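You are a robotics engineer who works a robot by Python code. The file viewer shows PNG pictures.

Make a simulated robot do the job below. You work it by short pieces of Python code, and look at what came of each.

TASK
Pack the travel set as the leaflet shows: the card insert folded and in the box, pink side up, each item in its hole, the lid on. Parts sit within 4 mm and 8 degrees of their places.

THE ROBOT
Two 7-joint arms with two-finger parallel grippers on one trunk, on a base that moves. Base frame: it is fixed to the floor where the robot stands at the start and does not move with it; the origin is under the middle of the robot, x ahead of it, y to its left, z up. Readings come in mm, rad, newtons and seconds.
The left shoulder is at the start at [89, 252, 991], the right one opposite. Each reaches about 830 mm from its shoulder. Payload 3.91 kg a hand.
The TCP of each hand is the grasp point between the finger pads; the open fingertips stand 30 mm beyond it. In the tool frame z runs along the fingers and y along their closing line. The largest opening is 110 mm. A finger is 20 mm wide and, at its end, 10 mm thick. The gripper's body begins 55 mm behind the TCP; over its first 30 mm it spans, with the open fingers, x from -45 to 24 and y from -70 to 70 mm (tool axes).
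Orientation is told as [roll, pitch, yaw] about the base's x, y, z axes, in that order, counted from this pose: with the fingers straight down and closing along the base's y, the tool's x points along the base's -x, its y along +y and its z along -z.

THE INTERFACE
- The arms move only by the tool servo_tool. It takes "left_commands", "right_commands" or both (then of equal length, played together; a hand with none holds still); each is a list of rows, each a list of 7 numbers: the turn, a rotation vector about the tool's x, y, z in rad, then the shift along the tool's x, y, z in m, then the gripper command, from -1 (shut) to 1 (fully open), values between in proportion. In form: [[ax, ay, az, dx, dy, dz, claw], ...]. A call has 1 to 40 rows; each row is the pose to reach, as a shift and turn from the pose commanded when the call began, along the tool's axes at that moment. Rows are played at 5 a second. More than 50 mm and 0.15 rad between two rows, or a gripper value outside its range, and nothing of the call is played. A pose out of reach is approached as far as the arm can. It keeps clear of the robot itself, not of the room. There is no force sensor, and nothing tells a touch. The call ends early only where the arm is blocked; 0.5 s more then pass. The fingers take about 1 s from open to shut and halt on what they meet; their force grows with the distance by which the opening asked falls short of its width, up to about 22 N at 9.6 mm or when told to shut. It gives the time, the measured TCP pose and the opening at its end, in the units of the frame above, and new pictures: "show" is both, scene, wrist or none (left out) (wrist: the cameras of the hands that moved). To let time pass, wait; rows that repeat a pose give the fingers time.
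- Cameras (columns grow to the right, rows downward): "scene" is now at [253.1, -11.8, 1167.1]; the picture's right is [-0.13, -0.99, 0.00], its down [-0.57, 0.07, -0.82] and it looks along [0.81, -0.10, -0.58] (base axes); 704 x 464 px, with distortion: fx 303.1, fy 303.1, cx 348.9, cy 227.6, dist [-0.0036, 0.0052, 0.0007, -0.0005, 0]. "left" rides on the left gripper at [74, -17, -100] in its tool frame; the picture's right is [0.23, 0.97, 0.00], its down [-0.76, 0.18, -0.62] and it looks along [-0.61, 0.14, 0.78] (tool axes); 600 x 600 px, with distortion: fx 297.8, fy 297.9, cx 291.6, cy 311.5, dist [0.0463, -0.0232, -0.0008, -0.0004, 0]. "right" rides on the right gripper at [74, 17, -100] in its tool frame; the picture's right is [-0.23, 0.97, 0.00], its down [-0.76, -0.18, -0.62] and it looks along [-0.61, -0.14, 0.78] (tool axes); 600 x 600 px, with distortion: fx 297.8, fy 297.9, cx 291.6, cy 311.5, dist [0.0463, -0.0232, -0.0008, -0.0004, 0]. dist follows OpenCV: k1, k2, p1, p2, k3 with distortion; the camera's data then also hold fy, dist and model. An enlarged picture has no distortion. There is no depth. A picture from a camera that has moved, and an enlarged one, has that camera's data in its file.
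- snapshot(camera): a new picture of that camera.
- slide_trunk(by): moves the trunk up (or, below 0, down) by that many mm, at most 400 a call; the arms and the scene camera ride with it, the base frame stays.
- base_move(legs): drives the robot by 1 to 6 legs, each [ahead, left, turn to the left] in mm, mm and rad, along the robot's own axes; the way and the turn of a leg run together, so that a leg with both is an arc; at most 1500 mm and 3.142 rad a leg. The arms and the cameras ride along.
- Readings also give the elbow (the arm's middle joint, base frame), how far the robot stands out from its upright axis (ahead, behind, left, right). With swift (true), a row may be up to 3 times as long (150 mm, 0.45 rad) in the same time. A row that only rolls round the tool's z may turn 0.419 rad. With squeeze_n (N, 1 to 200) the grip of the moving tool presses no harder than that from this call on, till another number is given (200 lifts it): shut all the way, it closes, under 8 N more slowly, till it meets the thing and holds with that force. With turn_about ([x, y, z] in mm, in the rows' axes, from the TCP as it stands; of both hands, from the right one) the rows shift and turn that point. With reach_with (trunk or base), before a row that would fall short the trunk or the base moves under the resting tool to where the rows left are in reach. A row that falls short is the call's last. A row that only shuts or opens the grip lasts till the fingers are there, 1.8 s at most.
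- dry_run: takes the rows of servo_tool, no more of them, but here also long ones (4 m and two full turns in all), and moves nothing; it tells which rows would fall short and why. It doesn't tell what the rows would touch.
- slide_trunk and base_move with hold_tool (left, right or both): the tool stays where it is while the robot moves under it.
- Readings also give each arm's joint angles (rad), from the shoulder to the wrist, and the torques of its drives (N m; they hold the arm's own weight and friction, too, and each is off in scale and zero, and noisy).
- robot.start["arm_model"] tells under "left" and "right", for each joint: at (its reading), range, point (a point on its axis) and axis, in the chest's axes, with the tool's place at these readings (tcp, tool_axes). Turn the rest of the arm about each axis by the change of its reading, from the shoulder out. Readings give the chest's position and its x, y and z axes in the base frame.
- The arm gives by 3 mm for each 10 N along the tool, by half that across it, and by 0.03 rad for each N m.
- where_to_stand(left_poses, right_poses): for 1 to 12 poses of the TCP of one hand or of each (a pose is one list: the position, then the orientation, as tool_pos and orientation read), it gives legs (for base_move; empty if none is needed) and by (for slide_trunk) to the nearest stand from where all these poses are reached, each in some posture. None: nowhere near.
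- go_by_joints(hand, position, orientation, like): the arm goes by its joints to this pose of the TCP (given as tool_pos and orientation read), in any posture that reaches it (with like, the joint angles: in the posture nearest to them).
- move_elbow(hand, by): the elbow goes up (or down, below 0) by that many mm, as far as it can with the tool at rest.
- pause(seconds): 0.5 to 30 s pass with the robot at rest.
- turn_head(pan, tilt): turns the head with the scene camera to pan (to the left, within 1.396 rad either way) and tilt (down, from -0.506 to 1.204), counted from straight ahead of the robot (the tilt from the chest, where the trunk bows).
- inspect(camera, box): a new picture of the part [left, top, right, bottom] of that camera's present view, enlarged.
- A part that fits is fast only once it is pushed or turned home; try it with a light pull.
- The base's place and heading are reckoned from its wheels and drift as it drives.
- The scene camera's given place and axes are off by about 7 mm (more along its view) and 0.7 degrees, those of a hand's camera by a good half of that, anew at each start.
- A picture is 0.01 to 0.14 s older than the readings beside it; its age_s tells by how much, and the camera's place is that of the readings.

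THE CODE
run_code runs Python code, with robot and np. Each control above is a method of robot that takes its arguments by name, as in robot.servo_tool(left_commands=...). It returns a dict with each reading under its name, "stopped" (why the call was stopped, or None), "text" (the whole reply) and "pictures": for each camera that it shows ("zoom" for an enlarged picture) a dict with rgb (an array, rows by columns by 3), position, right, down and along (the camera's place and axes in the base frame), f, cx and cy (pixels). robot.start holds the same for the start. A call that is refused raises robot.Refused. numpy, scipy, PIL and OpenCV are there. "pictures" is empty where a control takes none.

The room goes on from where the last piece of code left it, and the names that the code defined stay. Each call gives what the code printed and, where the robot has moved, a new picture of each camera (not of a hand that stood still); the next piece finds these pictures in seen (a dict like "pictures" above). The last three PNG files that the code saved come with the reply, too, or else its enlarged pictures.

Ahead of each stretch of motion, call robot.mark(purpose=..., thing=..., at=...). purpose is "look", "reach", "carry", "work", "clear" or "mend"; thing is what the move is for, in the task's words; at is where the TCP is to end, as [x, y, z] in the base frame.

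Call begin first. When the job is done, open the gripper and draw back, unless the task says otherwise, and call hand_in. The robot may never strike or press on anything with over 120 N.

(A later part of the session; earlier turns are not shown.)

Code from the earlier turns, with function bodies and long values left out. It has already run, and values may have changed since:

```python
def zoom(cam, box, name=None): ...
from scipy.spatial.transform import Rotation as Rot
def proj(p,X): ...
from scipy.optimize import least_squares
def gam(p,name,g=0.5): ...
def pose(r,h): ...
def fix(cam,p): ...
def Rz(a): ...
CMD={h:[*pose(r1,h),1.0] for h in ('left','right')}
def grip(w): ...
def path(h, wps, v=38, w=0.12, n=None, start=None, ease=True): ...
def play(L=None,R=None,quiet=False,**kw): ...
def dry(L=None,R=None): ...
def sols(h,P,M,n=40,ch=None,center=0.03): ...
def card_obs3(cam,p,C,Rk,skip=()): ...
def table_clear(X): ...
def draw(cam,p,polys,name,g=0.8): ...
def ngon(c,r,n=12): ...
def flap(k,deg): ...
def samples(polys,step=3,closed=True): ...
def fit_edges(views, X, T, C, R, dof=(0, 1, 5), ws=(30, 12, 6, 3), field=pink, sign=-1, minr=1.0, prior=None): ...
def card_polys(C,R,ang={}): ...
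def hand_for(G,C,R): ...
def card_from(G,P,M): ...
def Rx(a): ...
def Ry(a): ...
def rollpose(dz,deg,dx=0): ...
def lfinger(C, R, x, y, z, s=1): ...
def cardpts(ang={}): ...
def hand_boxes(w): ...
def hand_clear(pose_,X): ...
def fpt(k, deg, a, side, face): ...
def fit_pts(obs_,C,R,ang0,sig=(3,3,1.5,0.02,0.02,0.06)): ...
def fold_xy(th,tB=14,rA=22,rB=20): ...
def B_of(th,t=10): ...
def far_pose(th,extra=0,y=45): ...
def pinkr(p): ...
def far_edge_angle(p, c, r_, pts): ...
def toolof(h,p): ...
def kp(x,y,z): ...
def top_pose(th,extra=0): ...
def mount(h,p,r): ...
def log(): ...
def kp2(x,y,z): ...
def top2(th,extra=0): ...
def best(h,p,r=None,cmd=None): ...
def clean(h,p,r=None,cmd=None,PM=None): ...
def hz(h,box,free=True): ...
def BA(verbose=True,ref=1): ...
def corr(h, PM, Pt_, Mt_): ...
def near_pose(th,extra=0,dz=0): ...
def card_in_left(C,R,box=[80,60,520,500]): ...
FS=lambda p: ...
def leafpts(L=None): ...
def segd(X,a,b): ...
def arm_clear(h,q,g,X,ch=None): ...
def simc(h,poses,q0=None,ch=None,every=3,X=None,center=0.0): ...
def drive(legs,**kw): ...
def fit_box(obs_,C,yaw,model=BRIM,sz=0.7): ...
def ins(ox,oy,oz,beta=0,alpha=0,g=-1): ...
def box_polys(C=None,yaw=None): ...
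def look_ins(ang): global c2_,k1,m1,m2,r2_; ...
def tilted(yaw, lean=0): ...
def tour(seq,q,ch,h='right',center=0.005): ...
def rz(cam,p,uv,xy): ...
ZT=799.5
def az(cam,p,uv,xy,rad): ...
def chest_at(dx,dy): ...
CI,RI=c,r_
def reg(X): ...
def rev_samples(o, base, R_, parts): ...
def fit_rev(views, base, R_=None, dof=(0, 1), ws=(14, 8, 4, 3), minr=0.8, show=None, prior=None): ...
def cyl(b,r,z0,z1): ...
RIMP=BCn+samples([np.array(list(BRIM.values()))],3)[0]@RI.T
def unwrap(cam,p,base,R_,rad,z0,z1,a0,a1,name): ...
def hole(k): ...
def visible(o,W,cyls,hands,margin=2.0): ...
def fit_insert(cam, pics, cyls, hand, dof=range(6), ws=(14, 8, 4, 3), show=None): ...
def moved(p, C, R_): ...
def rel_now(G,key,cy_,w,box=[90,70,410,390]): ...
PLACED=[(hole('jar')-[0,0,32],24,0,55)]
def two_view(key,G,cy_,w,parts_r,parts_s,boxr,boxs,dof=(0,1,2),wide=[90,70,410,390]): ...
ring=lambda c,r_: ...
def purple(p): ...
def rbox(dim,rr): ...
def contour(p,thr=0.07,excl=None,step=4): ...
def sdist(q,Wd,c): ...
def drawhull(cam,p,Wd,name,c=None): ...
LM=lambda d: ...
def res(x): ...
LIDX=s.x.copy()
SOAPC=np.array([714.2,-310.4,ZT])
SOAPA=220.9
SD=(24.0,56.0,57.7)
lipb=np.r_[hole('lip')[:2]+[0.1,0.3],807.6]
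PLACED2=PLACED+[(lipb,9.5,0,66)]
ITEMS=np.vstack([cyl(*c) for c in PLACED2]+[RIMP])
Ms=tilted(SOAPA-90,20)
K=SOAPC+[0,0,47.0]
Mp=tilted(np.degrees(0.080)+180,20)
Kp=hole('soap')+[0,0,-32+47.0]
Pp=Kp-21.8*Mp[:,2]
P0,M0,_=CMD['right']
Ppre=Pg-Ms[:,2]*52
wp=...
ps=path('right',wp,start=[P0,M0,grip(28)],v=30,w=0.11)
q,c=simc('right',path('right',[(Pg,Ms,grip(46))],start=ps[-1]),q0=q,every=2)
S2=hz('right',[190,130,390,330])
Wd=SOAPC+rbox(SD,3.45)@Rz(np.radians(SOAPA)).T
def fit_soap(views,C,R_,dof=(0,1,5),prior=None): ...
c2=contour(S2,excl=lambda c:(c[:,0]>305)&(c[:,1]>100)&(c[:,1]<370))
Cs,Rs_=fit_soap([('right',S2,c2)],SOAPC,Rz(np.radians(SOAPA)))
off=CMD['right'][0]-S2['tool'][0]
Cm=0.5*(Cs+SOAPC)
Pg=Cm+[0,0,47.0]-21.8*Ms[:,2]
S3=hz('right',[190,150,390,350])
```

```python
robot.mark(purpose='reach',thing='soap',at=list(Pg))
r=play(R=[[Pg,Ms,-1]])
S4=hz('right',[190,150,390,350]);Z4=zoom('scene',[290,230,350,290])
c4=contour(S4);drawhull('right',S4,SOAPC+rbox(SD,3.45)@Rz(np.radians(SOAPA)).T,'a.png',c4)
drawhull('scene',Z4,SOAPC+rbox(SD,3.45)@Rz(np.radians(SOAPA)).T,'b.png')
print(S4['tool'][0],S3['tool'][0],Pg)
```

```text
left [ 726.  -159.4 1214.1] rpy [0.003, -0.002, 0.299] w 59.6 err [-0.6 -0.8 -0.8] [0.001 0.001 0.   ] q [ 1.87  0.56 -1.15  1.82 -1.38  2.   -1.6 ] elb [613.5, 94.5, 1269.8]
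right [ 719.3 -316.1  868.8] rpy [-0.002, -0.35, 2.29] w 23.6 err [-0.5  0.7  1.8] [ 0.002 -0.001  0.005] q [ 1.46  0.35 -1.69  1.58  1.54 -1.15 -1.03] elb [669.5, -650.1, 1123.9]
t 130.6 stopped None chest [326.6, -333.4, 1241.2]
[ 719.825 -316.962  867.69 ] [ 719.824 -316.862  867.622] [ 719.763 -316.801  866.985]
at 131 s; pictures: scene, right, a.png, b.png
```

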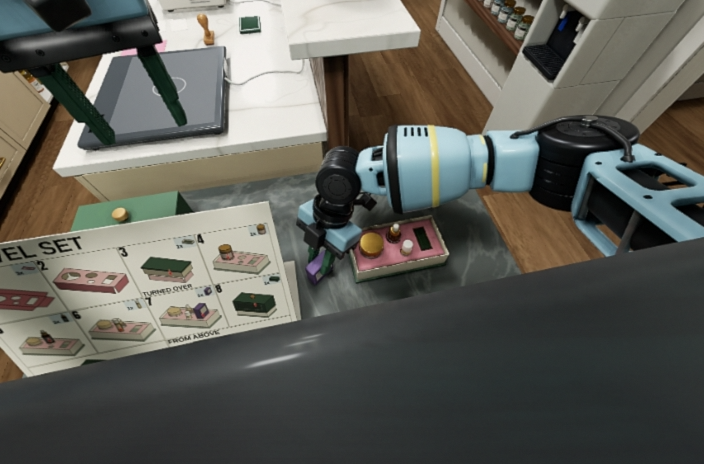

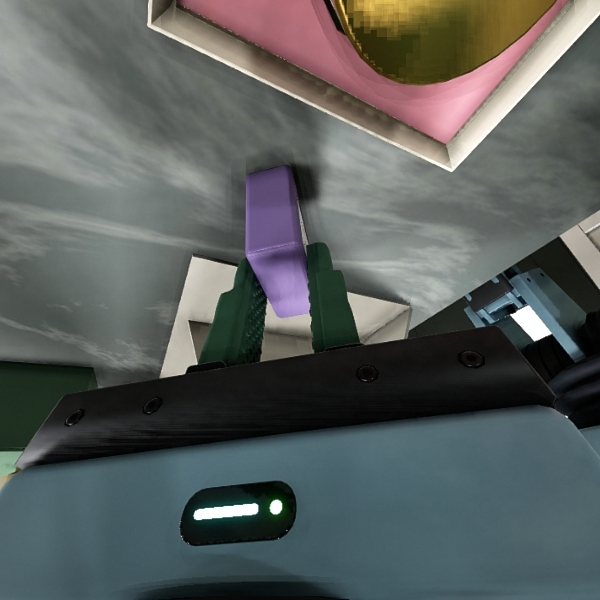

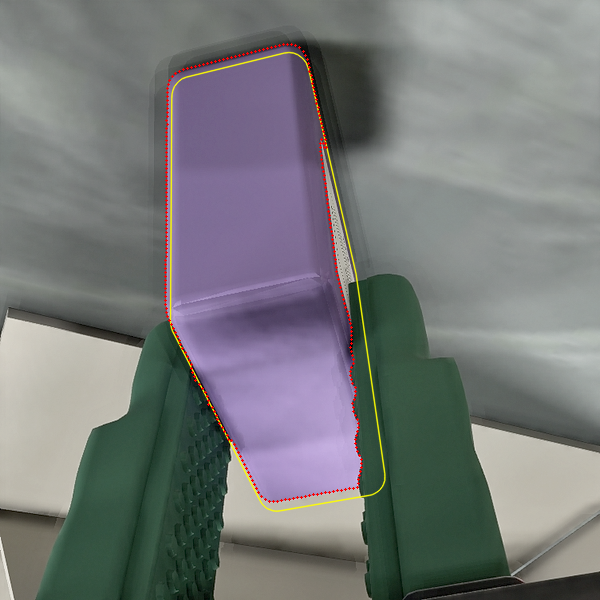

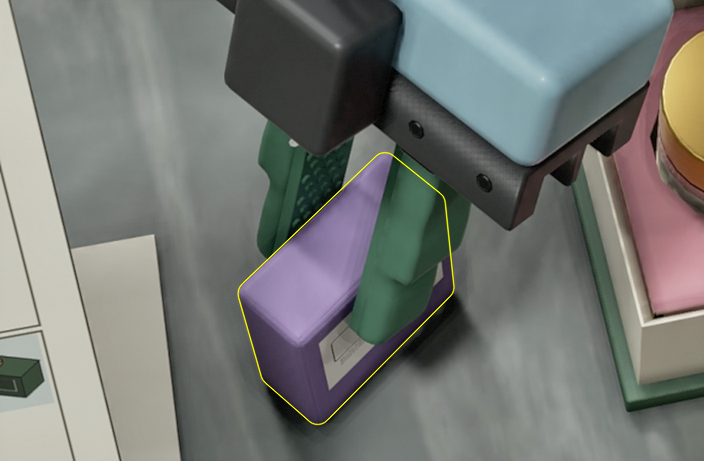

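```python
EXS=lambda c:((c[:,0]>315)&(c[:,1]>135)&(c[:,1]<482))|((c[:,0]>350))|((c[:,1]>315)&(c[:,1]<450))
c4=contour(S4,excl=EXS)
C4,R4=fit_soap([('right',S4,c4)],SOAPC,Rz(np.radians(SOAPA)),dof=(0,1,2,5),prior=(5,5,2,2))
drawhull('right',S4,C4+rbox(SD,3.45)@R4.T,'a.png',c4)
Pt,Mt=S4['tool'];GS=Mt.T@(C4-Pt);RS=Mt.T@R4;print(GS,np.degrees(Rot.from_matrix(RS).as_rotvec()), 'scene based',Mt.T@(SOAPC-Pt))
print('soap normal in tool',RS[:,0])
# target
Rt=RI@Rz(-np.pi/2);Mp=Rt@RS.T;print(np.degrees(Rot.from_matrix(Mp@tilted(184.6,20).T).as_rotvec()))
Ph=hole('soap')+[0,-0.2,7.0]-Mp@GS;print(Ph)
from scipy.spatial.transform import Slerp
sl=Slerp([0,1],Rot.from_matrix([Ms,Mp]));Mi=lambda u:sl(u).as_matrix()
B=lambda b,u:(np.array(b,float)-Mi(u)@GS,Mi(u),-1)
wp=[(Pg+[0,-1,35],Ms,-1),B((722,-345,878),0.15),B((735,-430,908),0.6),B((746,-515,903),0.97),(Ph+[0,0,22],Mp,-1),(Ph,Mp,-1)]
ps=path('right',wp,v=26,w=0.1);print(len(ps))
SB=rbox(SD,3.45)[::7]
from scipy.spatial import cKDTree
def soapclear(p_):
    Y=((ITEMS-(p_[0]+p_[1]@GS))@(p_[1]@RS))-[0,0,SD[2]/2];return np.linalg.norm(np.maximum(np.abs(Y)-np.array(SD)/2,0),axis=1).min()
q,c=simc('right',ps,every=3);print(c,[round(float(soapclear(p_)),1) for p_ in ps],[round(float(hand_clear([p_[0],p_[1],grip(24)],ITEMS)),1) for p_ in ps])
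dry(R=ps)
```

```text
soap fit [ 0.7  -0.23 -1.61  0.96] med 0.08
[16.466 -0.37  68.306] [-116.625 -116.168   20.755] scene based [15.316  0.007 67.007]
soap normal in tool [ 0.003  1.    -0.003]
[ 0.075  0.105 -0.258]
[ 755.885 -534.251  916.404]
16
right 0 [ 720. -317.  874.] [ 1.47  0.36 -1.69  1.6   1.55 -1.16 -1.02] e 0.0 elb [ 672. -651. 1128.] clear [53. 65.]
right 3 [ 725. -339.  938.] [ 1.57  0.43 -1.63  1.69  1.65 -1.27 -1.1 ] e 0.0 elb [ 677. -673. 1162.] clear [64. 59.]
right 6 [ 736. -392.  970.] [ 1.63  0.53 -1.6   1.7   1.75 -1.42 -1.44] e 0.0 elb [ 671. -704. 1183.] clear [114.  76.]
right 9 [ 746. -456.  977.] [ 1.65  0.63 -1.61  1.7   1.78 -1.55 -1.82] e 0.0 elb [ 658. -736. 1193.] clear [168. 129.]
right 12 [ 755. -522.  968.] [ 1.65  0.74 -1.63  1.69  1.73 -1.62 -2.17] e 0.0 elb [ 641. -765. 1195.] clear [221. 197.]
right 15 [ 756. -534.  916.] [ 1.57  0.73 -1.67  1.64  1.66 -1.55 -2.25] e 0.0 elb [ 637. -765. 1173.] clear [228. 210.]
[50.328 55.249] [41.8, 41.2, 36.5, 30.4, 27.6, 29.5, 37.6, 39.4, 26.6, 22.0, 20.9, 21.4, 27.0, 24.4, 23.3, 22.0] [45.3, 54.3, 60.9, 66.3, 65.1, 68.5, 75.9, 71.4, 64.3, 60.7, 59.1, 57.2, 53.7, 38.6, 30.2, 25.2]
dry: every row is in reach
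at 131 s; pictures: scene, a.png
```

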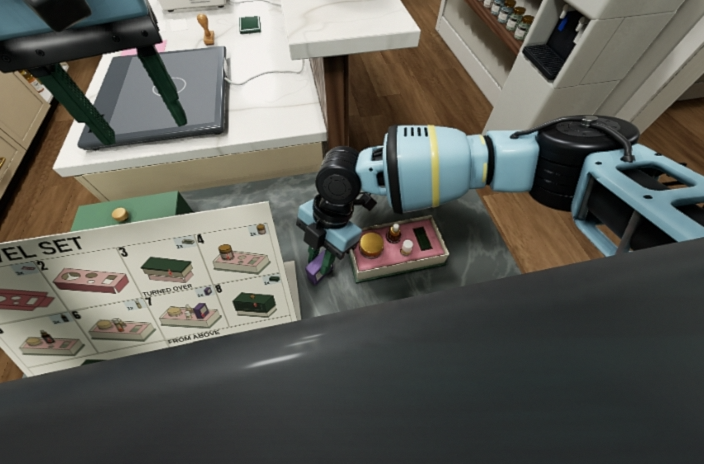

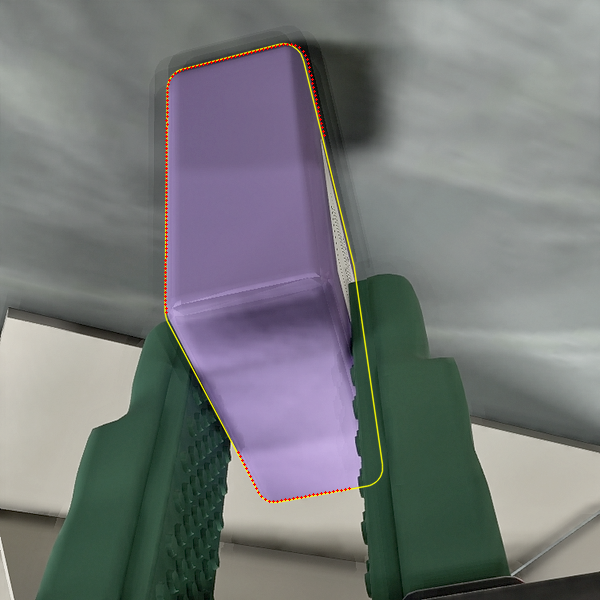

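```python
robot.mark(purpose='carry',thing='soap',at=list(Ph-[0,0,39]))
r=play(R=ps)
S5=hz('right',[190,150,390,350]);W5=hz('right',[130,60,450,380]);Z5=zoom('scene',[345,200,465,290])
gam(S5,'a.png',0.8);gam(W5,'b.png',0.8);gam(Z5,'c.png',0.8)
```

```text
left [ 726.  -159.4 1214.3] rpy [0.003, -0.002, 0.299] w 59.6 err [-0.6 -0.8 -0.6] [0.001 0.001 0.   ] q [ 1.87  0.56 -1.15  1.82 -1.38  2.   -1.6 ] elb [612.9, 94.1, 1267.2]
right [ 754.2 -534.5  916.2] rpy [-0.003, -0.351, -3.068] w 23.6 err [-1.7 -0.2 -0.2] [ 0.001  0.    -0.003] q [ 1.56  0.73 -1.66  1.64  1.66 -1.55 -2.24] elb [634.1, -764.0, 1171.8]
t 134.2 stopped None chest [326.5, -333.5, 1241.5]
at 134 s; pictures: scene, right, a.png, b.png, c.png
```

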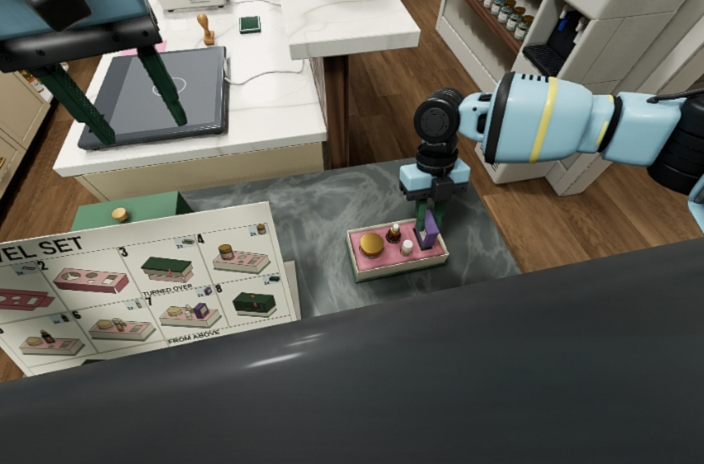

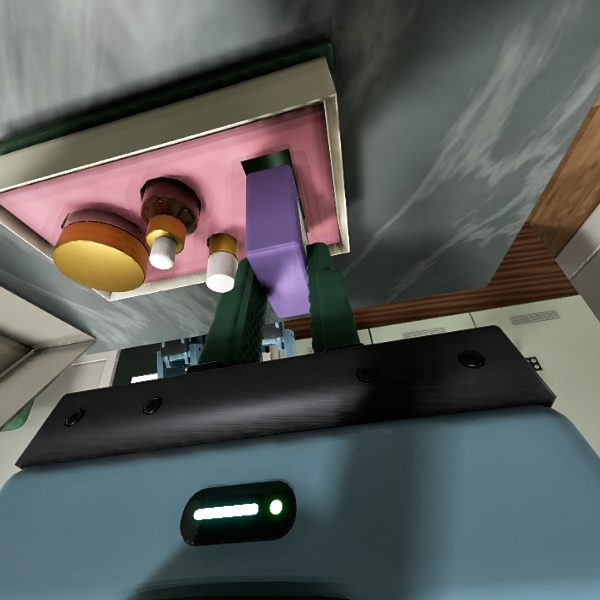

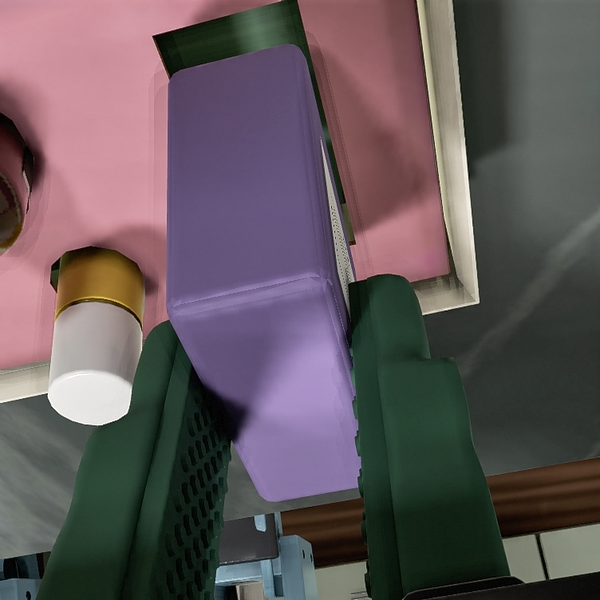

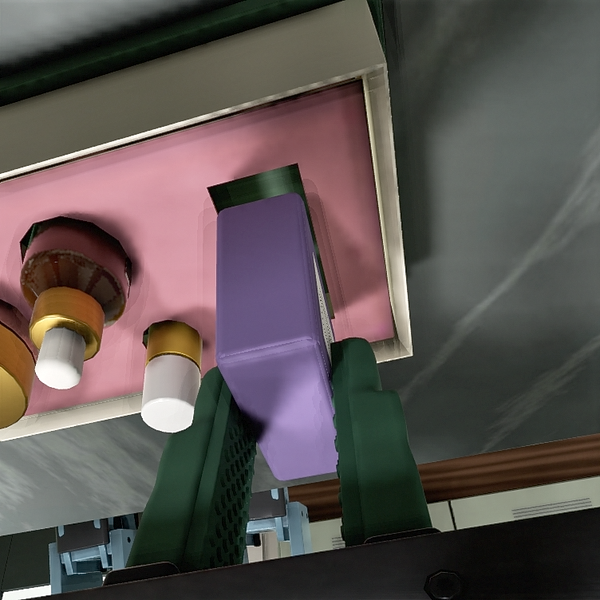

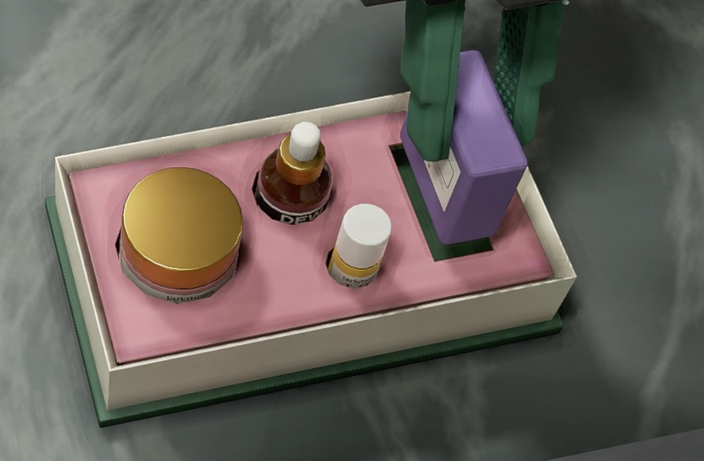

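```python
SLOT=lambda sx,sy:np.array([sx*28.9,-58.2+sy*12.85,0])
def reg_pts(cam,p,ob,sz=1.0):
    q=fix(cam,p)
    def res(x):
        R_=Rz(x[3]/100)@RI;return np.r_[np.concatenate([(proj(q,CI+x[:3]+R_@np.array(X))[0]-uv)/q['f']*np.linalg.norm(q['position']-CI)/0.25 for X,uv in ob]),x[2]/sz,x[3]/0.5]
    s=least_squares(res,np.zeros(4));print(cam,'reg',np.round(s.x,2),np.round(s.fun*0.25,2));return moved(p,CI+s.x[:3],Rz(s.x[3]/100)@RI)
Pt,Mt=W5['tool'];b=Pt+Mt@GS
sc=[(b+Mt@RS@np.array([0,y,0]),14,0,58) for y in (-16,0,16)]
Cr,Rr=fit_insert('right',[W5],sc+PLACED2,(Pt,Mt,23.6,False),dof=(0,1,2,5),show='a.png')
Cc,Rc_=fit_insert('scene',[Z5],sc+PLACED2,(Pt,Mt,23.6,True),dof=(0,1,5),show='b.png')
X=moved(W5,Cr,Rr);Zx=moved(Z5,Cc,Rc_)
print('right: item-hole',RI.T@(X['tool'][0]+X['tool'][1]@GS-hole('soap')),np.degrees(Rot.from_matrix(X['tool'][1]@RS@Rt.T).as_rotvec()))
X2=reg_pts('right',W5,[(SLOT(1,1),(207,188)),(SLOT(1,-1),(298,164)),(SLOT(-1,-1),(335,317))])
print('right corners: item-hole',RI.T@(X2['tool'][0]+X2['tool'][1]@GS-hole('soap')))
cz=contour(Z5,excl=lambda c:((c[:,0]<462)&(c[:,1]<215)))
Cz,Rzz=fit_soap([('scene',Zx,cz)],b,Mt@RS,dof=(0,1,2,5),prior=(5,5,1,1))
print('scene: item-hole',RI.T@(Cz-hole('soap')),np.degrees(Rot.from_matrix(Rzz@Rt.T).as_rotvec()))
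Xs=moved(S5,Cr,Rr);c5=contour(S5,excl=EXS)
Cz2,Rz2=fit_soap([('scene',Zx,cz),('right',Xs,c5)],b,Mt@RS,dof=range(6),prior=(5,5,5,1,2,1))
print('both: item-hole',RI.T@(Cz2-hole('soap')),np.degrees(Rot.from_matrix(Rz2@Rt.T).as_rotvec()))
drawhull('scene',Zx,Cz2+rbox(SD,3.45)@Rz2.T,'c.png',cz)
```

```text
right insert shift [ 0.31  0.03 -0.01] [0. 0. 0.] n 71 med 0.1
scene insert shift [ 0.06 -3.71  0.  ] [ 0.     0.    -0.002] n 100 med 0.44
right: item-hole [-0.325  0.248  6.465] [ 0.116 -0.027 -0.244]
right reg [ 0.07  0.34 -0.75  0.17] [ 0.21 -0.09 -0.21 -0.15  0.    0.34 -0.19  0.08]
right corners: item-hole [-0.203 -0.083  7.204]
soap fit [ 1.    2.83  0.15 -0.8 ] med 0.16
scene: item-hole [1.224 2.991 6.603] [ 0.116 -0.028 -0.692]
soap fit [ 1.95 -0.67  1.05 -2.47 -8.61 -0.15] med 0.11
both: item-hole [ 1.89  -0.567  7.506] [-1.292 -4.965 -0.309]
at 134 s; pictures: a.png, b.png, c.png
```

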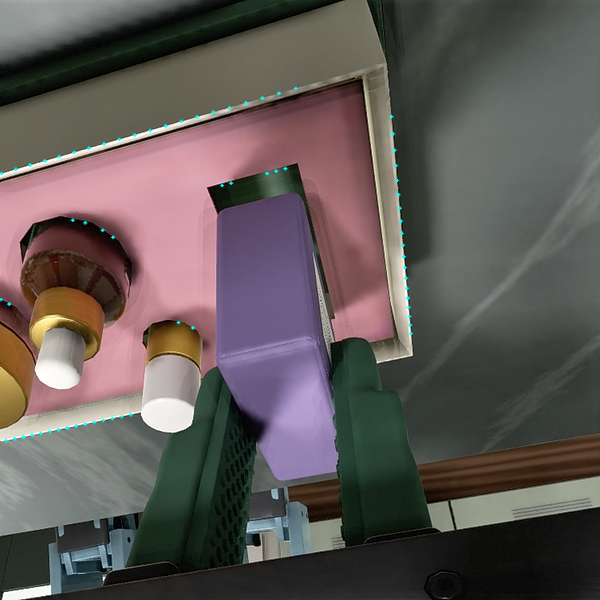

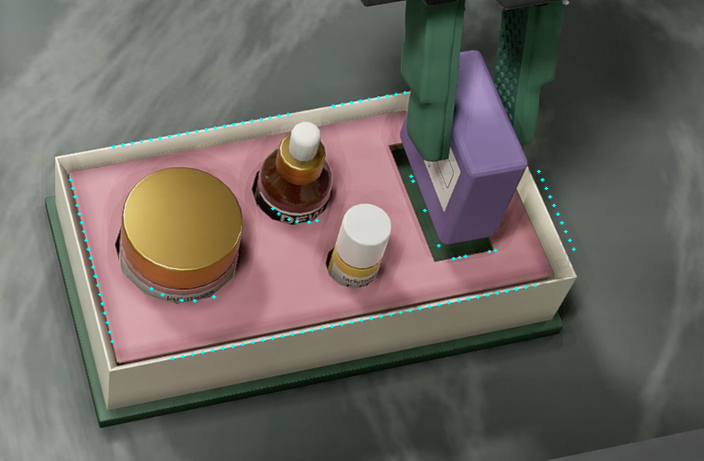

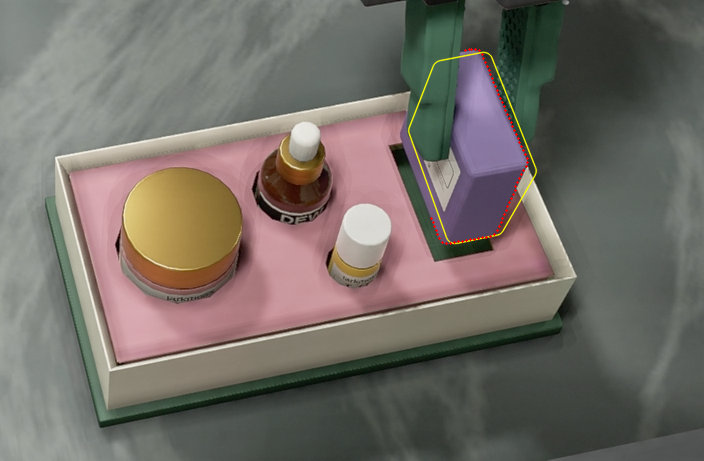

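```python
Zx=reg_pts('scene',Z5,[(SLOT(1,1),(388,144)),(SLOT(-1,1),(434,261)),(SLOT(-1,-1),(493.5,250))],sz=0.2)
Cz,Rzz=fit_soap([('scene',Zx,cz)],b,Mt@RS,dof=(0,1,2,5),prior=(5,5,1,1))
print('scene: item-hole',RI.T@(Cz-hole('soap')),np.degrees(Rot.from_matrix(Rzz@Rt.T).as_rotvec()))
Cz2,Rz2=fit_soap([('scene',Zx,cz),('right',Xs,c5)],b,Mt@RS,dof=range(6),prior=(5,5,5,0.3,1,1))
print('both: item-hole',RI.T@(Cz2-hole('soap')),np.degrees(Rot.from_matrix(Rz2@Rt.T).as_rotvec()))
drawhull('scene',Zx,Cz2+rbox(SD,3.45)@Rz2.T,'c.png',cz);drawhull('right',Xs,Cz2+rbox(SD,3.45)@Rz2.T,'b.png',c5)
```

```text
scene reg [ 0.06  0.63  0.01 -0.23] [ 0.02  0.15 -0.06  0.1   0.04 -0.24  0.01 -0.12]
soap fit [-0.31 -0.4   2.76 -0.34] med 0.15
scene: item-hole [-0.341 -0.118  9.213] [ 0.116 -0.028 -0.425]
soap fit [ 0.54 -0.56  1.51 -0.05  0.24  0.85] med 0.18
both: item-hole [ 0.493 -0.346  7.958] [0.089 0.113 0.253]
at 134 s; pictures: c.png, b.png
```

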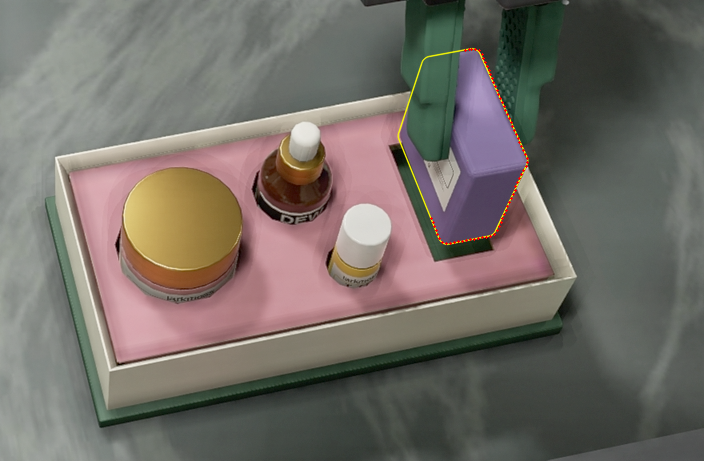

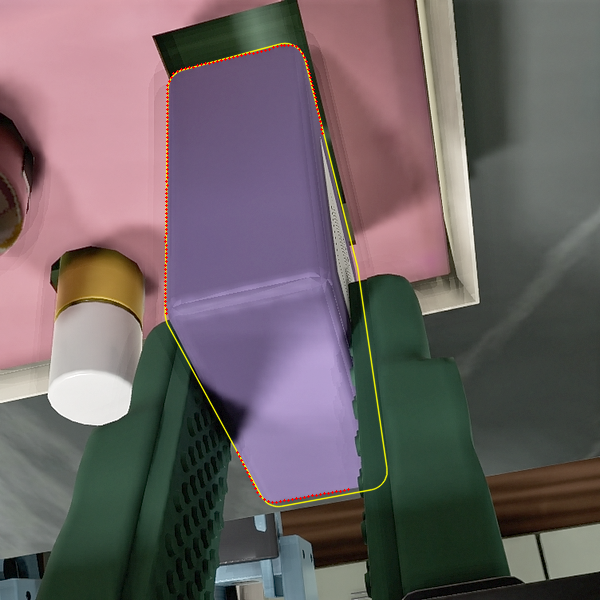

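```python
P1=Ph+[0,0.1,-16]
robot.mark(purpose='carry',thing='soap',at=[Ph[0],Ph[1],875.4])
r=play(R=path('right',[(P1,Mp,-1)],v=6))
S6=hz('right',[190,150,390,350]);Z6=zoom('scene',[345,200,465,290]);gam(S6,'a.png',0.8);gam(Z6,'b.png',0.8)
```

```text
left [ 727.8 -157.8 1215.2] rpy [0.002, -0.002, 0.299] w 59.6 err [1.2 0.8 0.3] [0. 0. 0.] q [ 1.87  0.56 -1.15  1.83 -1.38  2.   -1.6 ] elb [611.5, 95.2, 1274.0]
right [ 755.9 -532.9  907.5] rpy [0.004, -0.349, -3.073] w 23.6 err [0.  1.3 7.1] [-0.005 -0.002 -0.006] q [ 1.57  0.72 -1.7   1.62  1.66 -1.52 -2.25] elb [639.4, -762.1, 1174.4]
t 135.5 stopped None chest [325.0, -334.1, 1241.5]
at 135 s; pictures: scene, right, a.png, b.png
```

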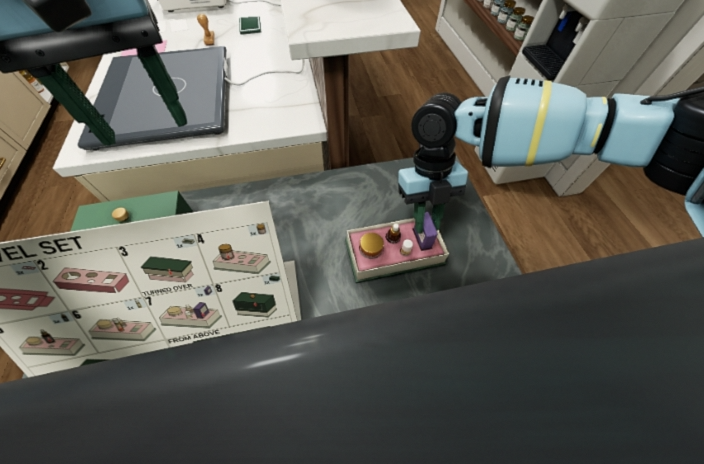

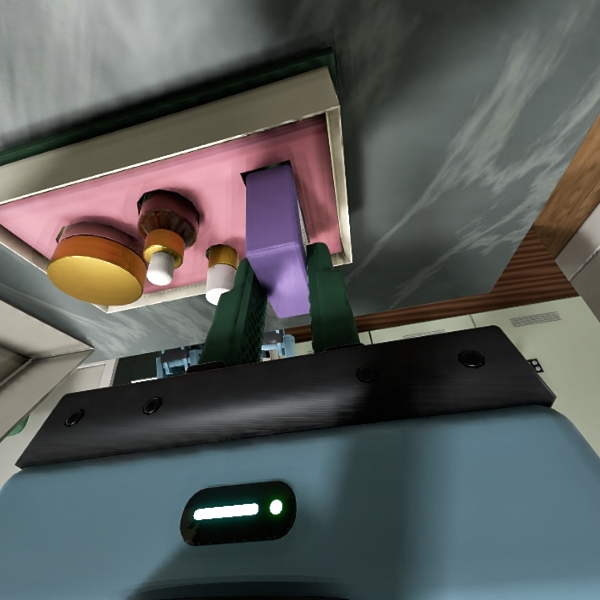

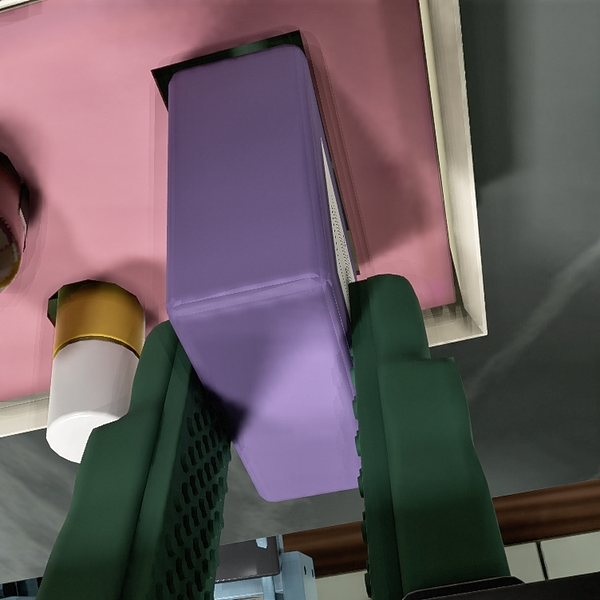

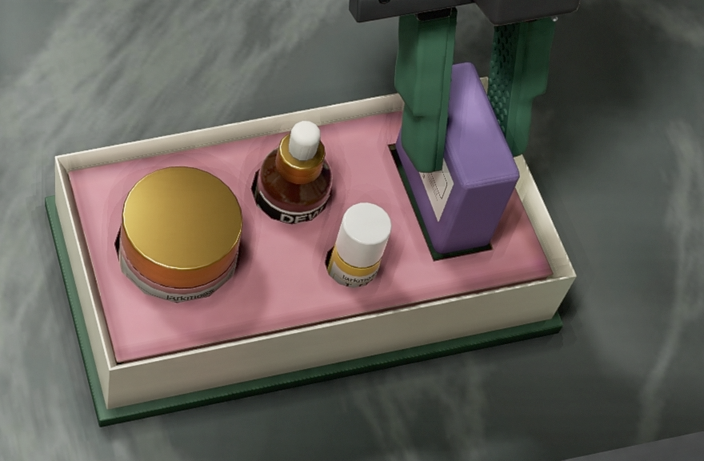

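```python
A=hz('right',[225,145,325,245],free=False);gam(A,'a.png',0.55)
Bz=zoom('scene',[400,208,450,258]);gam(Bz,'b.png',0.6)
l=hz('left',[0,0,100,100]);gam(l,'c.png',0.7)
```

```text
at 135 s; pictures: a.png, b.png, c.png
```

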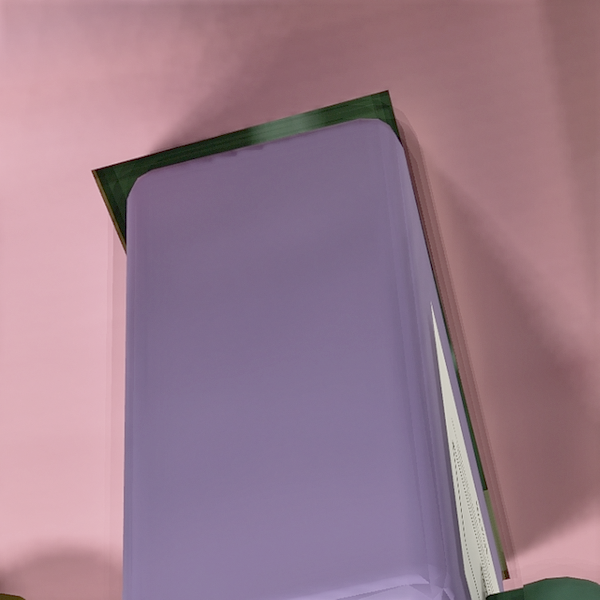

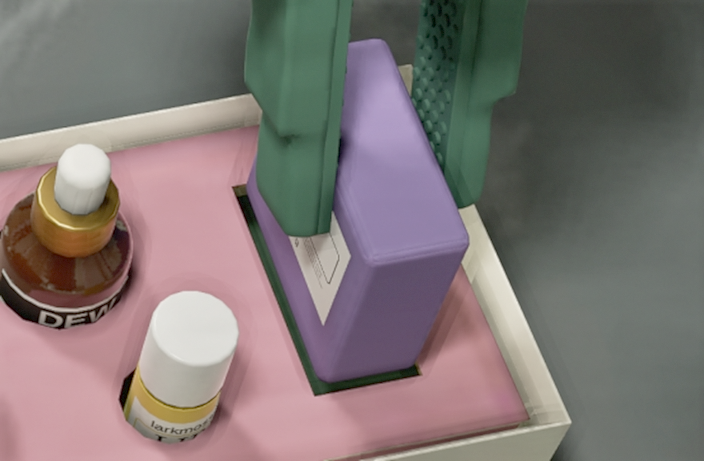

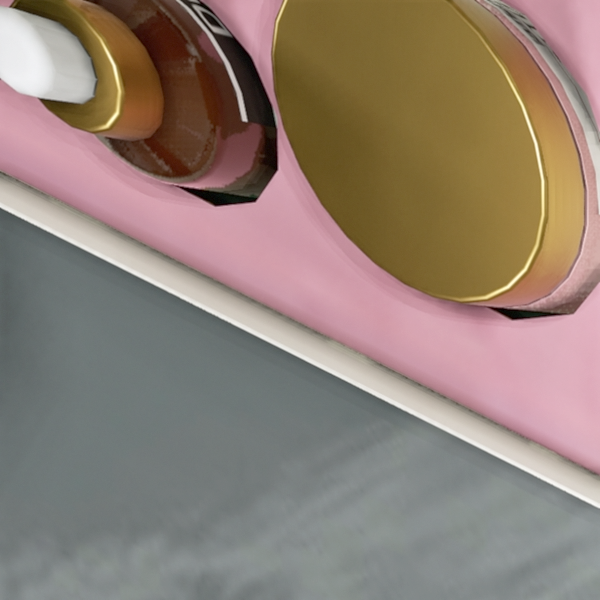

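```python
XA=reg_pts('right',A,[(SLOT(1,1),(92,170)),(SLOT(1,-1),(388,90)),(SLOT(-1,-1),(509,579))],sz=2)
XB=reg_pts('scene',Bz,[(SLOT(1,1),(232,187)),(SLOT(-1,1),(314,395)),(SLOT(-1,-1),(421,375))],sz=0.2)
print('right in-hand model: item-hole',RI.T@(XA['tool'][0]+XA['tool'][1]@GS-hole('soap')),np.degrees(Rot.from_matrix(XA['tool'][1]@RS@Rt.T).as_rotvec()))
cA=contour(A,excl=lambda c:(c[:,1]>590)|((c[:,0]>400)&(c[:,1]>290)))
cB=contour(Bz,excl=lambda c:((c[:,0]>252)&(c[:,0]<352)&(c[:,1]<330)&(c[:,1]<(c[:,0]-255)*1.9+200))|(c[:,1]<165)&(c[:,0]<352))
b=XA['tool'][0]+XA['tool'][1]@GS
C6,R6=fit_soap([('scene',XB,cB),('right',XA,cA)],b,XA['tool'][1]@RS,dof=range(6),prior=(5,5,5,0.5,1,1))
print('both: item-hole',RI.T@(C6-hole('soap')),np.degrees(Rot.from_matrix(R6@Rt.T).as_rotvec()))
for s_ in [(1,1),(1,-1),(-1,1),(-1,-1)]: print(s_,RI.T@(C6+R6@np.array([-12*s_[1],28*s_[0],0])-hole('soap')))
drawhull('scene',XB,C6+rbox(SD,3.45)@R6.T,'b.png',cB);drawhull('right',XA,C6+rbox(SD,3.45)@R6.T,'a.png',cA)
```

```text
right reg [ 1.8   0.82  0.18 -0.06] [-0.01 -0.04 -0.02  0.05  0.04 -0.02  0.02 -0.03]
scene reg [-0.    1.21 -0.02 -0.18] [-0.14 -0.25  0.01  0.27  0.12 -0.04 -0.03 -0.09]
right in-hand model: item-hole [-0.686 -0.215 -2.926] [-0.275 -0.101 -0.349]
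soap fit [ 1.58 -0.65  2.21 -0.95 -1.62 -0.3 ] med 0.07
both: item-hole [ 0.841 -0.989 -0.713] [-0.817 -1.032 -0.524]
(1, 1) [28.947 10.757 -0.427]
(1, -1) [ 28.724 -13.239  -0.053]
(-1, 1) [-27.043  11.262  -1.373]
(-1, -1) [-27.265 -12.734  -0.999]
at 135 s; pictures: b.png, a.png
```

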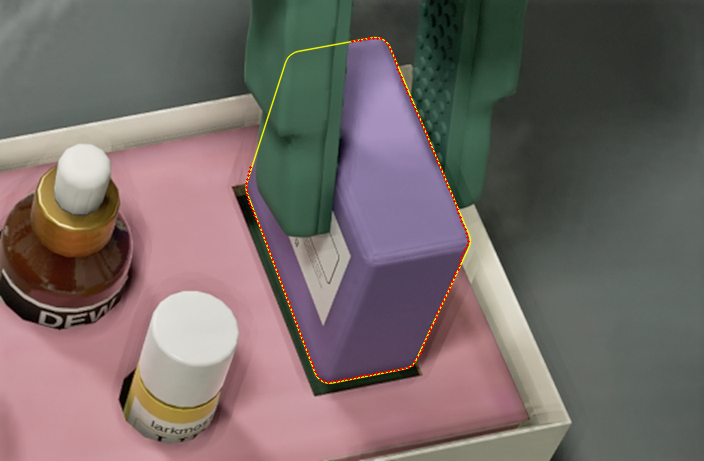

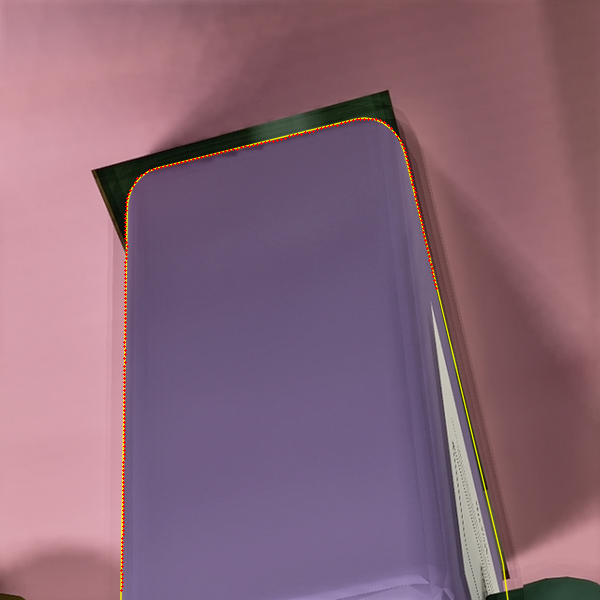

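```python
Mp2=Rz(np.radians(0.4))@Mp
bb=Ph+Mp@GS+np.array([-0.5,1.1,-5.0]);P2=bb-Mp2@GS
robot.mark(purpose='mend',thing='soap',at=list(P2))
r=play(R=path('right',[(Ph+[0,0.1,-8],Mp,-1),(P2,Mp2,-1)],v=5))
A=hz('right',[225,140,325,240]);gam(A,'a.png',0.55)
Bz=zoom('scene',[400,208,450,258]);gam(Bz,'b.png',0.6)
```

```text
left [ 726.9 -157.3 1214.5] rpy [0.002, -0.002, 0.299] w 59.6 err [ 0.3  1.3 -0.4] [0. 0. 0.] q [ 1.88  0.56 -1.14  1.83 -1.38  2.   -1.6 ] elb [611.5, 95.2, 1274.0]
right [ 754.9 -532.4  911.5] rpy [-0.002, -0.356, -3.061] w 23.6 err [-0.5  0.7  0.1] [-0.     0.005 -0.003] q [ 1.57  0.72 -1.69  1.63  1.66 -1.54 -2.25] elb [636.9, -759.3, 1172.9]
t 136.7 stopped None chest [326.8, -333.1, 1240.9]
at 137 s; pictures: scene, right, a.png, b.png
```

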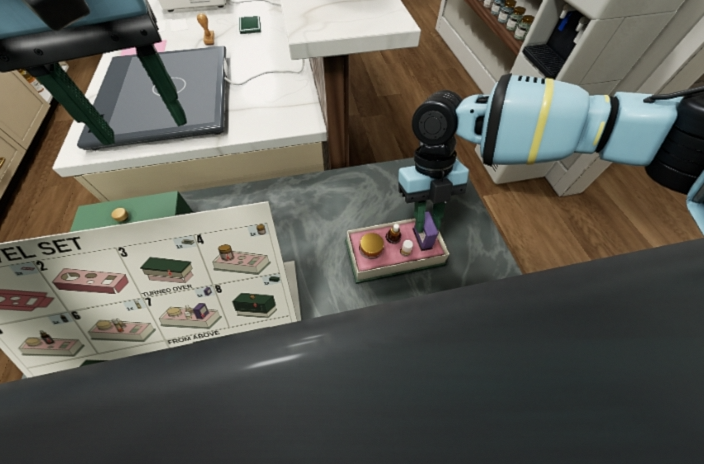

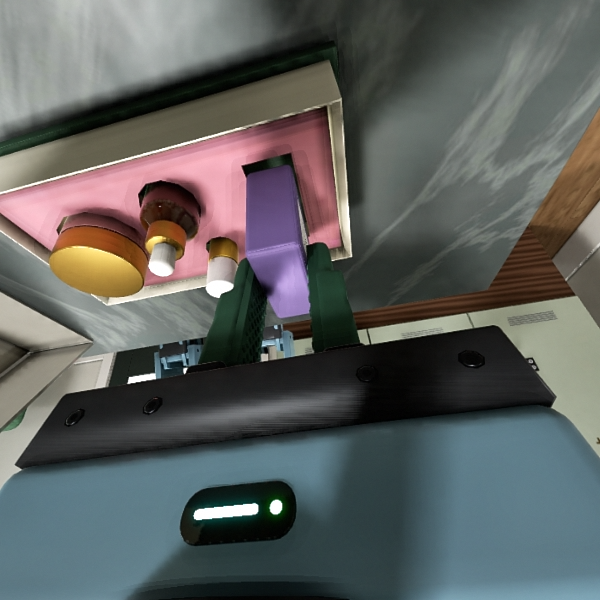

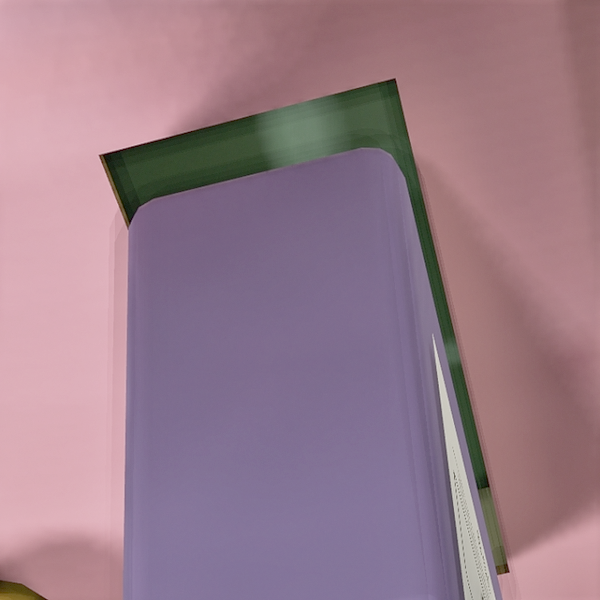

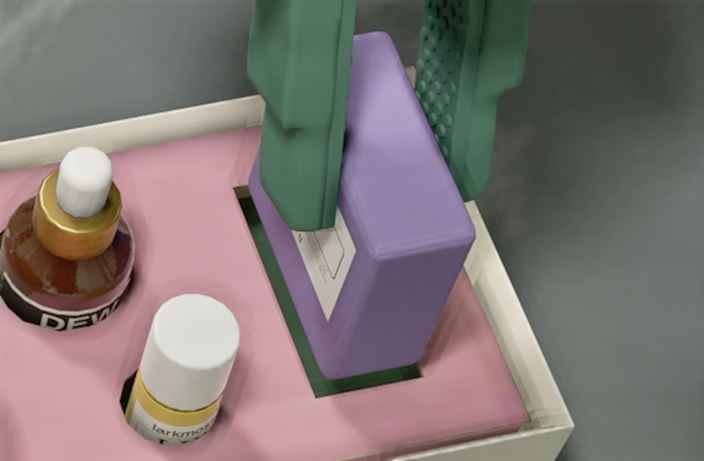

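```python
XA=reg_pts('right',A,[(SLOT(1,1),(99,155)),(SLOT(1,-1),(395.5,79)),(SLOT(-1,-1),(509.5,573))],sz=2)
XB=reg_pts('scene',Bz,[(SLOT(1,1),(233,188)),(SLOT(-1,1),(316,398)),(SLOT(-1,-1),(423,378))],sz=0.2)
print('right in-hand model: item-hole',RI.T@(XA['tool'][0]+XA['tool'][1]@GS-hole('soap')),np.degrees(Rot.from_matrix(XA['tool'][1]@RS@Rt.T).as_rotvec()))
cA=contour(A,excl=lambda c:(c[:,1]>590)|((c[:,0]>400)&(c[:,1]>320)))
cB=contour(Bz,excl=lambda c:((c[:,0]>254)&(c[:,0]<356)&(c[:,1]<330)&(c[:,1]<(c[:,0]-258)*1.9+196))|(c[:,1]<160)&(c[:,0]<356))
b=XA['tool'][0]+XA['tool'][1]@GS
for pr in [(5,5,5,0.5,1,1),(5,5,5,0.05,0.1,0.3)]:
    C6,R6=fit_soap([('scene',XB,cB),('right',XA,cA)],b,XA['tool'][1]@RS,dof=range(6),prior=pr)
    print('both: item-hole',RI.T@(C6-hole('soap')),np.degrees(Rot.from_matrix(R6@Rt.T).as_rotvec()))
    for s_ in [(1,1),(1,-1),(-1,1),(-1,-1)]: print(s_,RI.T@(C6+R6@np.array([-12*s_[1],28*s_[0],0])-hole('soap')))
drawhull('scene',XB,C6+rbox(SD,3.45)@R6.T,'b.png',cB);drawhull('right',XA,C6+rbox(SD,3.45)@R6.T,'a.png',cA)
```

```text
right reg [1.33 0.73 0.83 0.02] [ 0.1   0.   -0.08 -0.04 -0.02  0.04  0.1   0.01]
scene reg [ 0.03  1.17 -0.01 -0.16] [-0.03 -0.03 -0.07  0.17  0.1  -0.15 -0.01 -0.08]
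right in-hand model: item-hole [-1.671  0.604  1.296] [0.006 0.257 0.147]
soap fit [ 1.52 -0.6   2.39 -1.07 -0.86 -0.82] med 0.07
both: item-hole [-0.209 -0.118  3.682] [-0.604 -0.237 -0.326]
(1, 1) [27.859 11.722  3.645]
(1, -1) [ 27.722 -12.276   3.905]
(-1, 1) [-28.14   12.04    3.459]
(-1, -1) [-28.277 -11.959   3.719]
soap fit [ 1.32 -0.58  2.33 -0.96 -0.01 -0.86] med 0.08
both: item-hole [-0.406 -0.081  3.625] [-0.543  0.255 -0.349]
(1, 1) [27.666 11.747  3.371]
(1, -1) [ 27.52  -12.252   3.589]
(-1, 1) [-28.332  12.089   3.66 ]
(-1, -1) [-28.478 -11.91    3.878]
at 137 s; pictures: b.png, a.png
```

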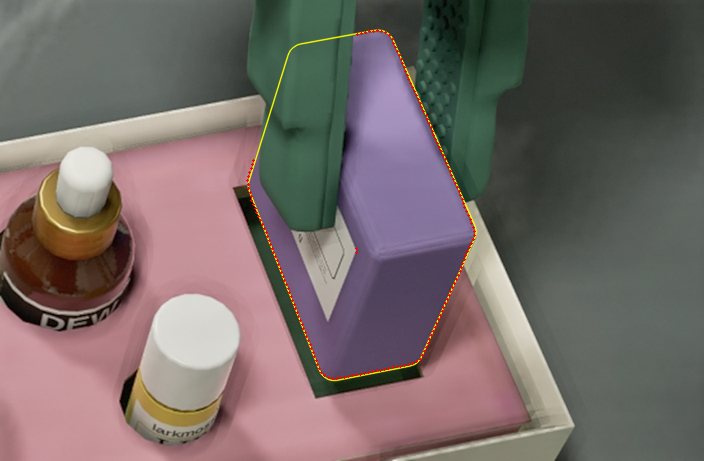

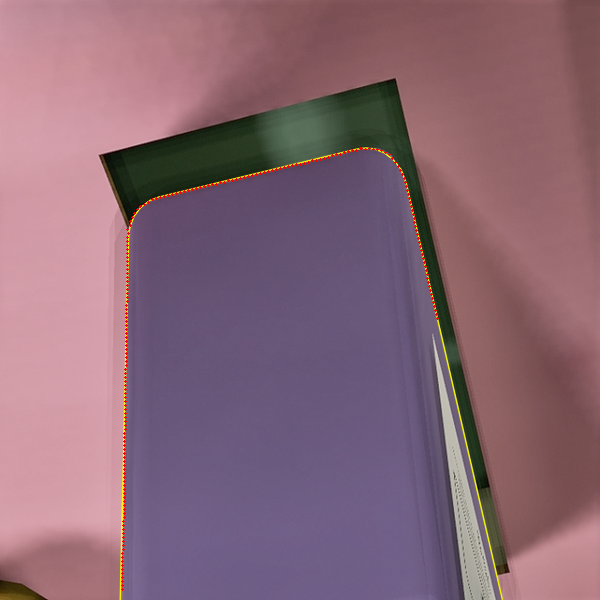

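```python
robot.mark(purpose='carry',thing='soap',at=[P2[0],P2[1],875.5])
P3=P2+[0.1,0,-9]
r=play(R=path('right',[(P3,Mp2,-1)],v=3.5))
ez=pose(r,'right')[0][2]-P3[2];print(ez)
if ez<2.2:
    P4=np.array([P3[0],P3[1]+0.1,875.4])
    r=play(R=path('right',[(P4,Mp2,-1)],v=7))
A=hz('right',[190,150,390,350]);gam(A,'a.png',0.7)
Bz=zoom('scene',[345,200,465,290]);gam(Bz,'b.png',0.7)
```

```text
left [ 726.9 -157.3 1214.3] rpy [0.003, -0.002, 0.299] w 59.6 err [ 0.3  1.3 -0.6] [0.001 0.001 0.   ] q [ 1.88  0.56 -1.14  1.83 -1.38  2.   -1.6 ] elb [611.5, 95.2, 1274.0]
right [ 754.  -532.3  902.4] rpy [-0.004, -0.356, -3.061] w 23.6 err [-1.5  0.8 -0. ] [ 0.002  0.005 -0.004] q [ 1.56  0.72 -1.69  1.62  1.65 -1.52 -2.26] elb [638.7, -761.4, 1167.1]
t 137.9 stopped None chest [326.7, -333.1, 1240.9]
-0.004124133240225092
left [ 726.9 -157.3 1214.2] rpy [0.003, -0.002, 0.299] w 59.6 err [ 0.3  1.3 -0.7] [0.001 0.001 0.   ] q [ 1.88  0.56 -1.14  1.83 -1.38  2.   -1.6 ] elb [611.5, 95.2, 1274.0]
right [ 755.  -532.7  874.9] rpy [-0.002, -0.356, -3.061] w 23.6 err [-0.5  0.3 -0.5] [-0.     0.005 -0.003] q [ 1.51  0.7  -1.7   1.57  1.62 -1.48 -2.28] elb [634.6, -753.8, 1155.4]
t 139.4 stopped None chest [326.7, -333.1, 1241.0]
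at 139 s; pictures: scene, right, a.png, b.png
```

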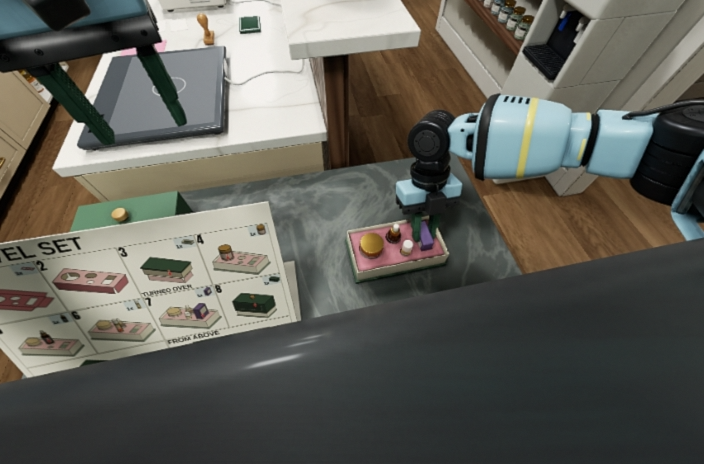

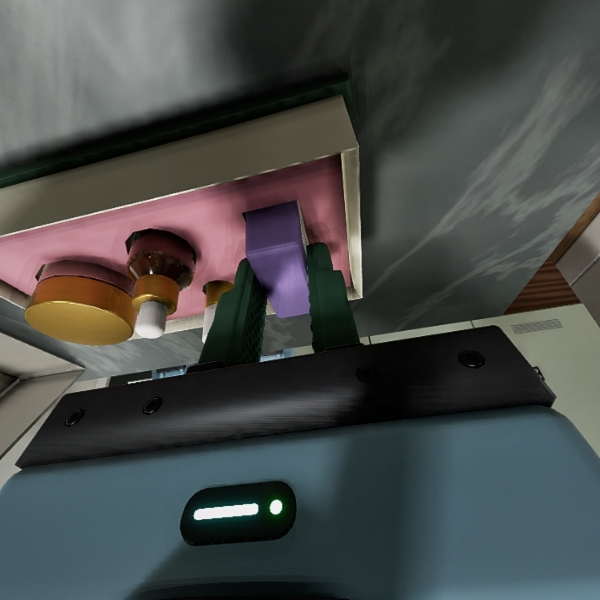

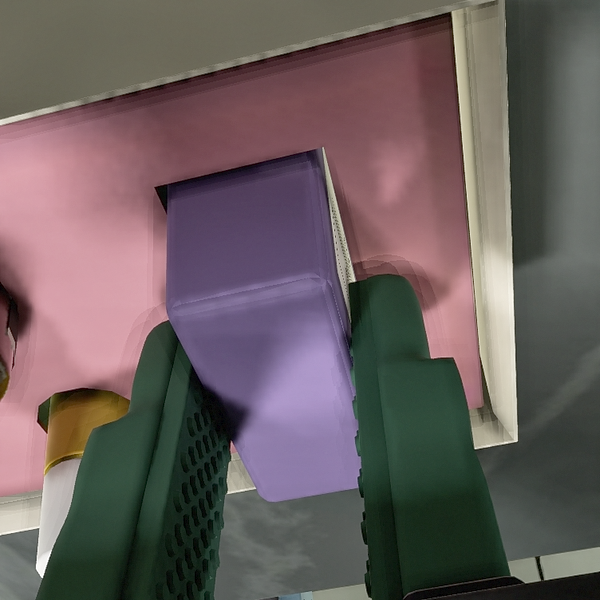

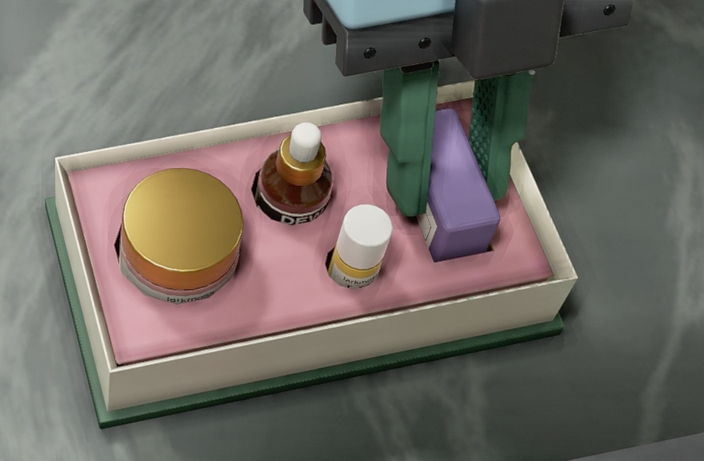

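```python
KZ=zoom('scene',[100,198,140,230]);gam(KZ,'a.png',0.7)
gam(zoom('scene',[150,275,290,345]),'b.png',0.9)
gam(hz('left',[225,0,425,110]),'c.png',0.9)
print(KZ['rgb'].shape,proj(fix('scene',KZ),np.array([[LIDX[0],LIDX[1],ZT+z] for z in (84,94,104,114)])))
```

```text
(461, 704, 3) [[418.388 300.698]
 [374.095 260.503]
 [328.569 219.19 ]
 [281.76  176.712]]
at 139 s; pictures: a.png, b.png, c.png
```

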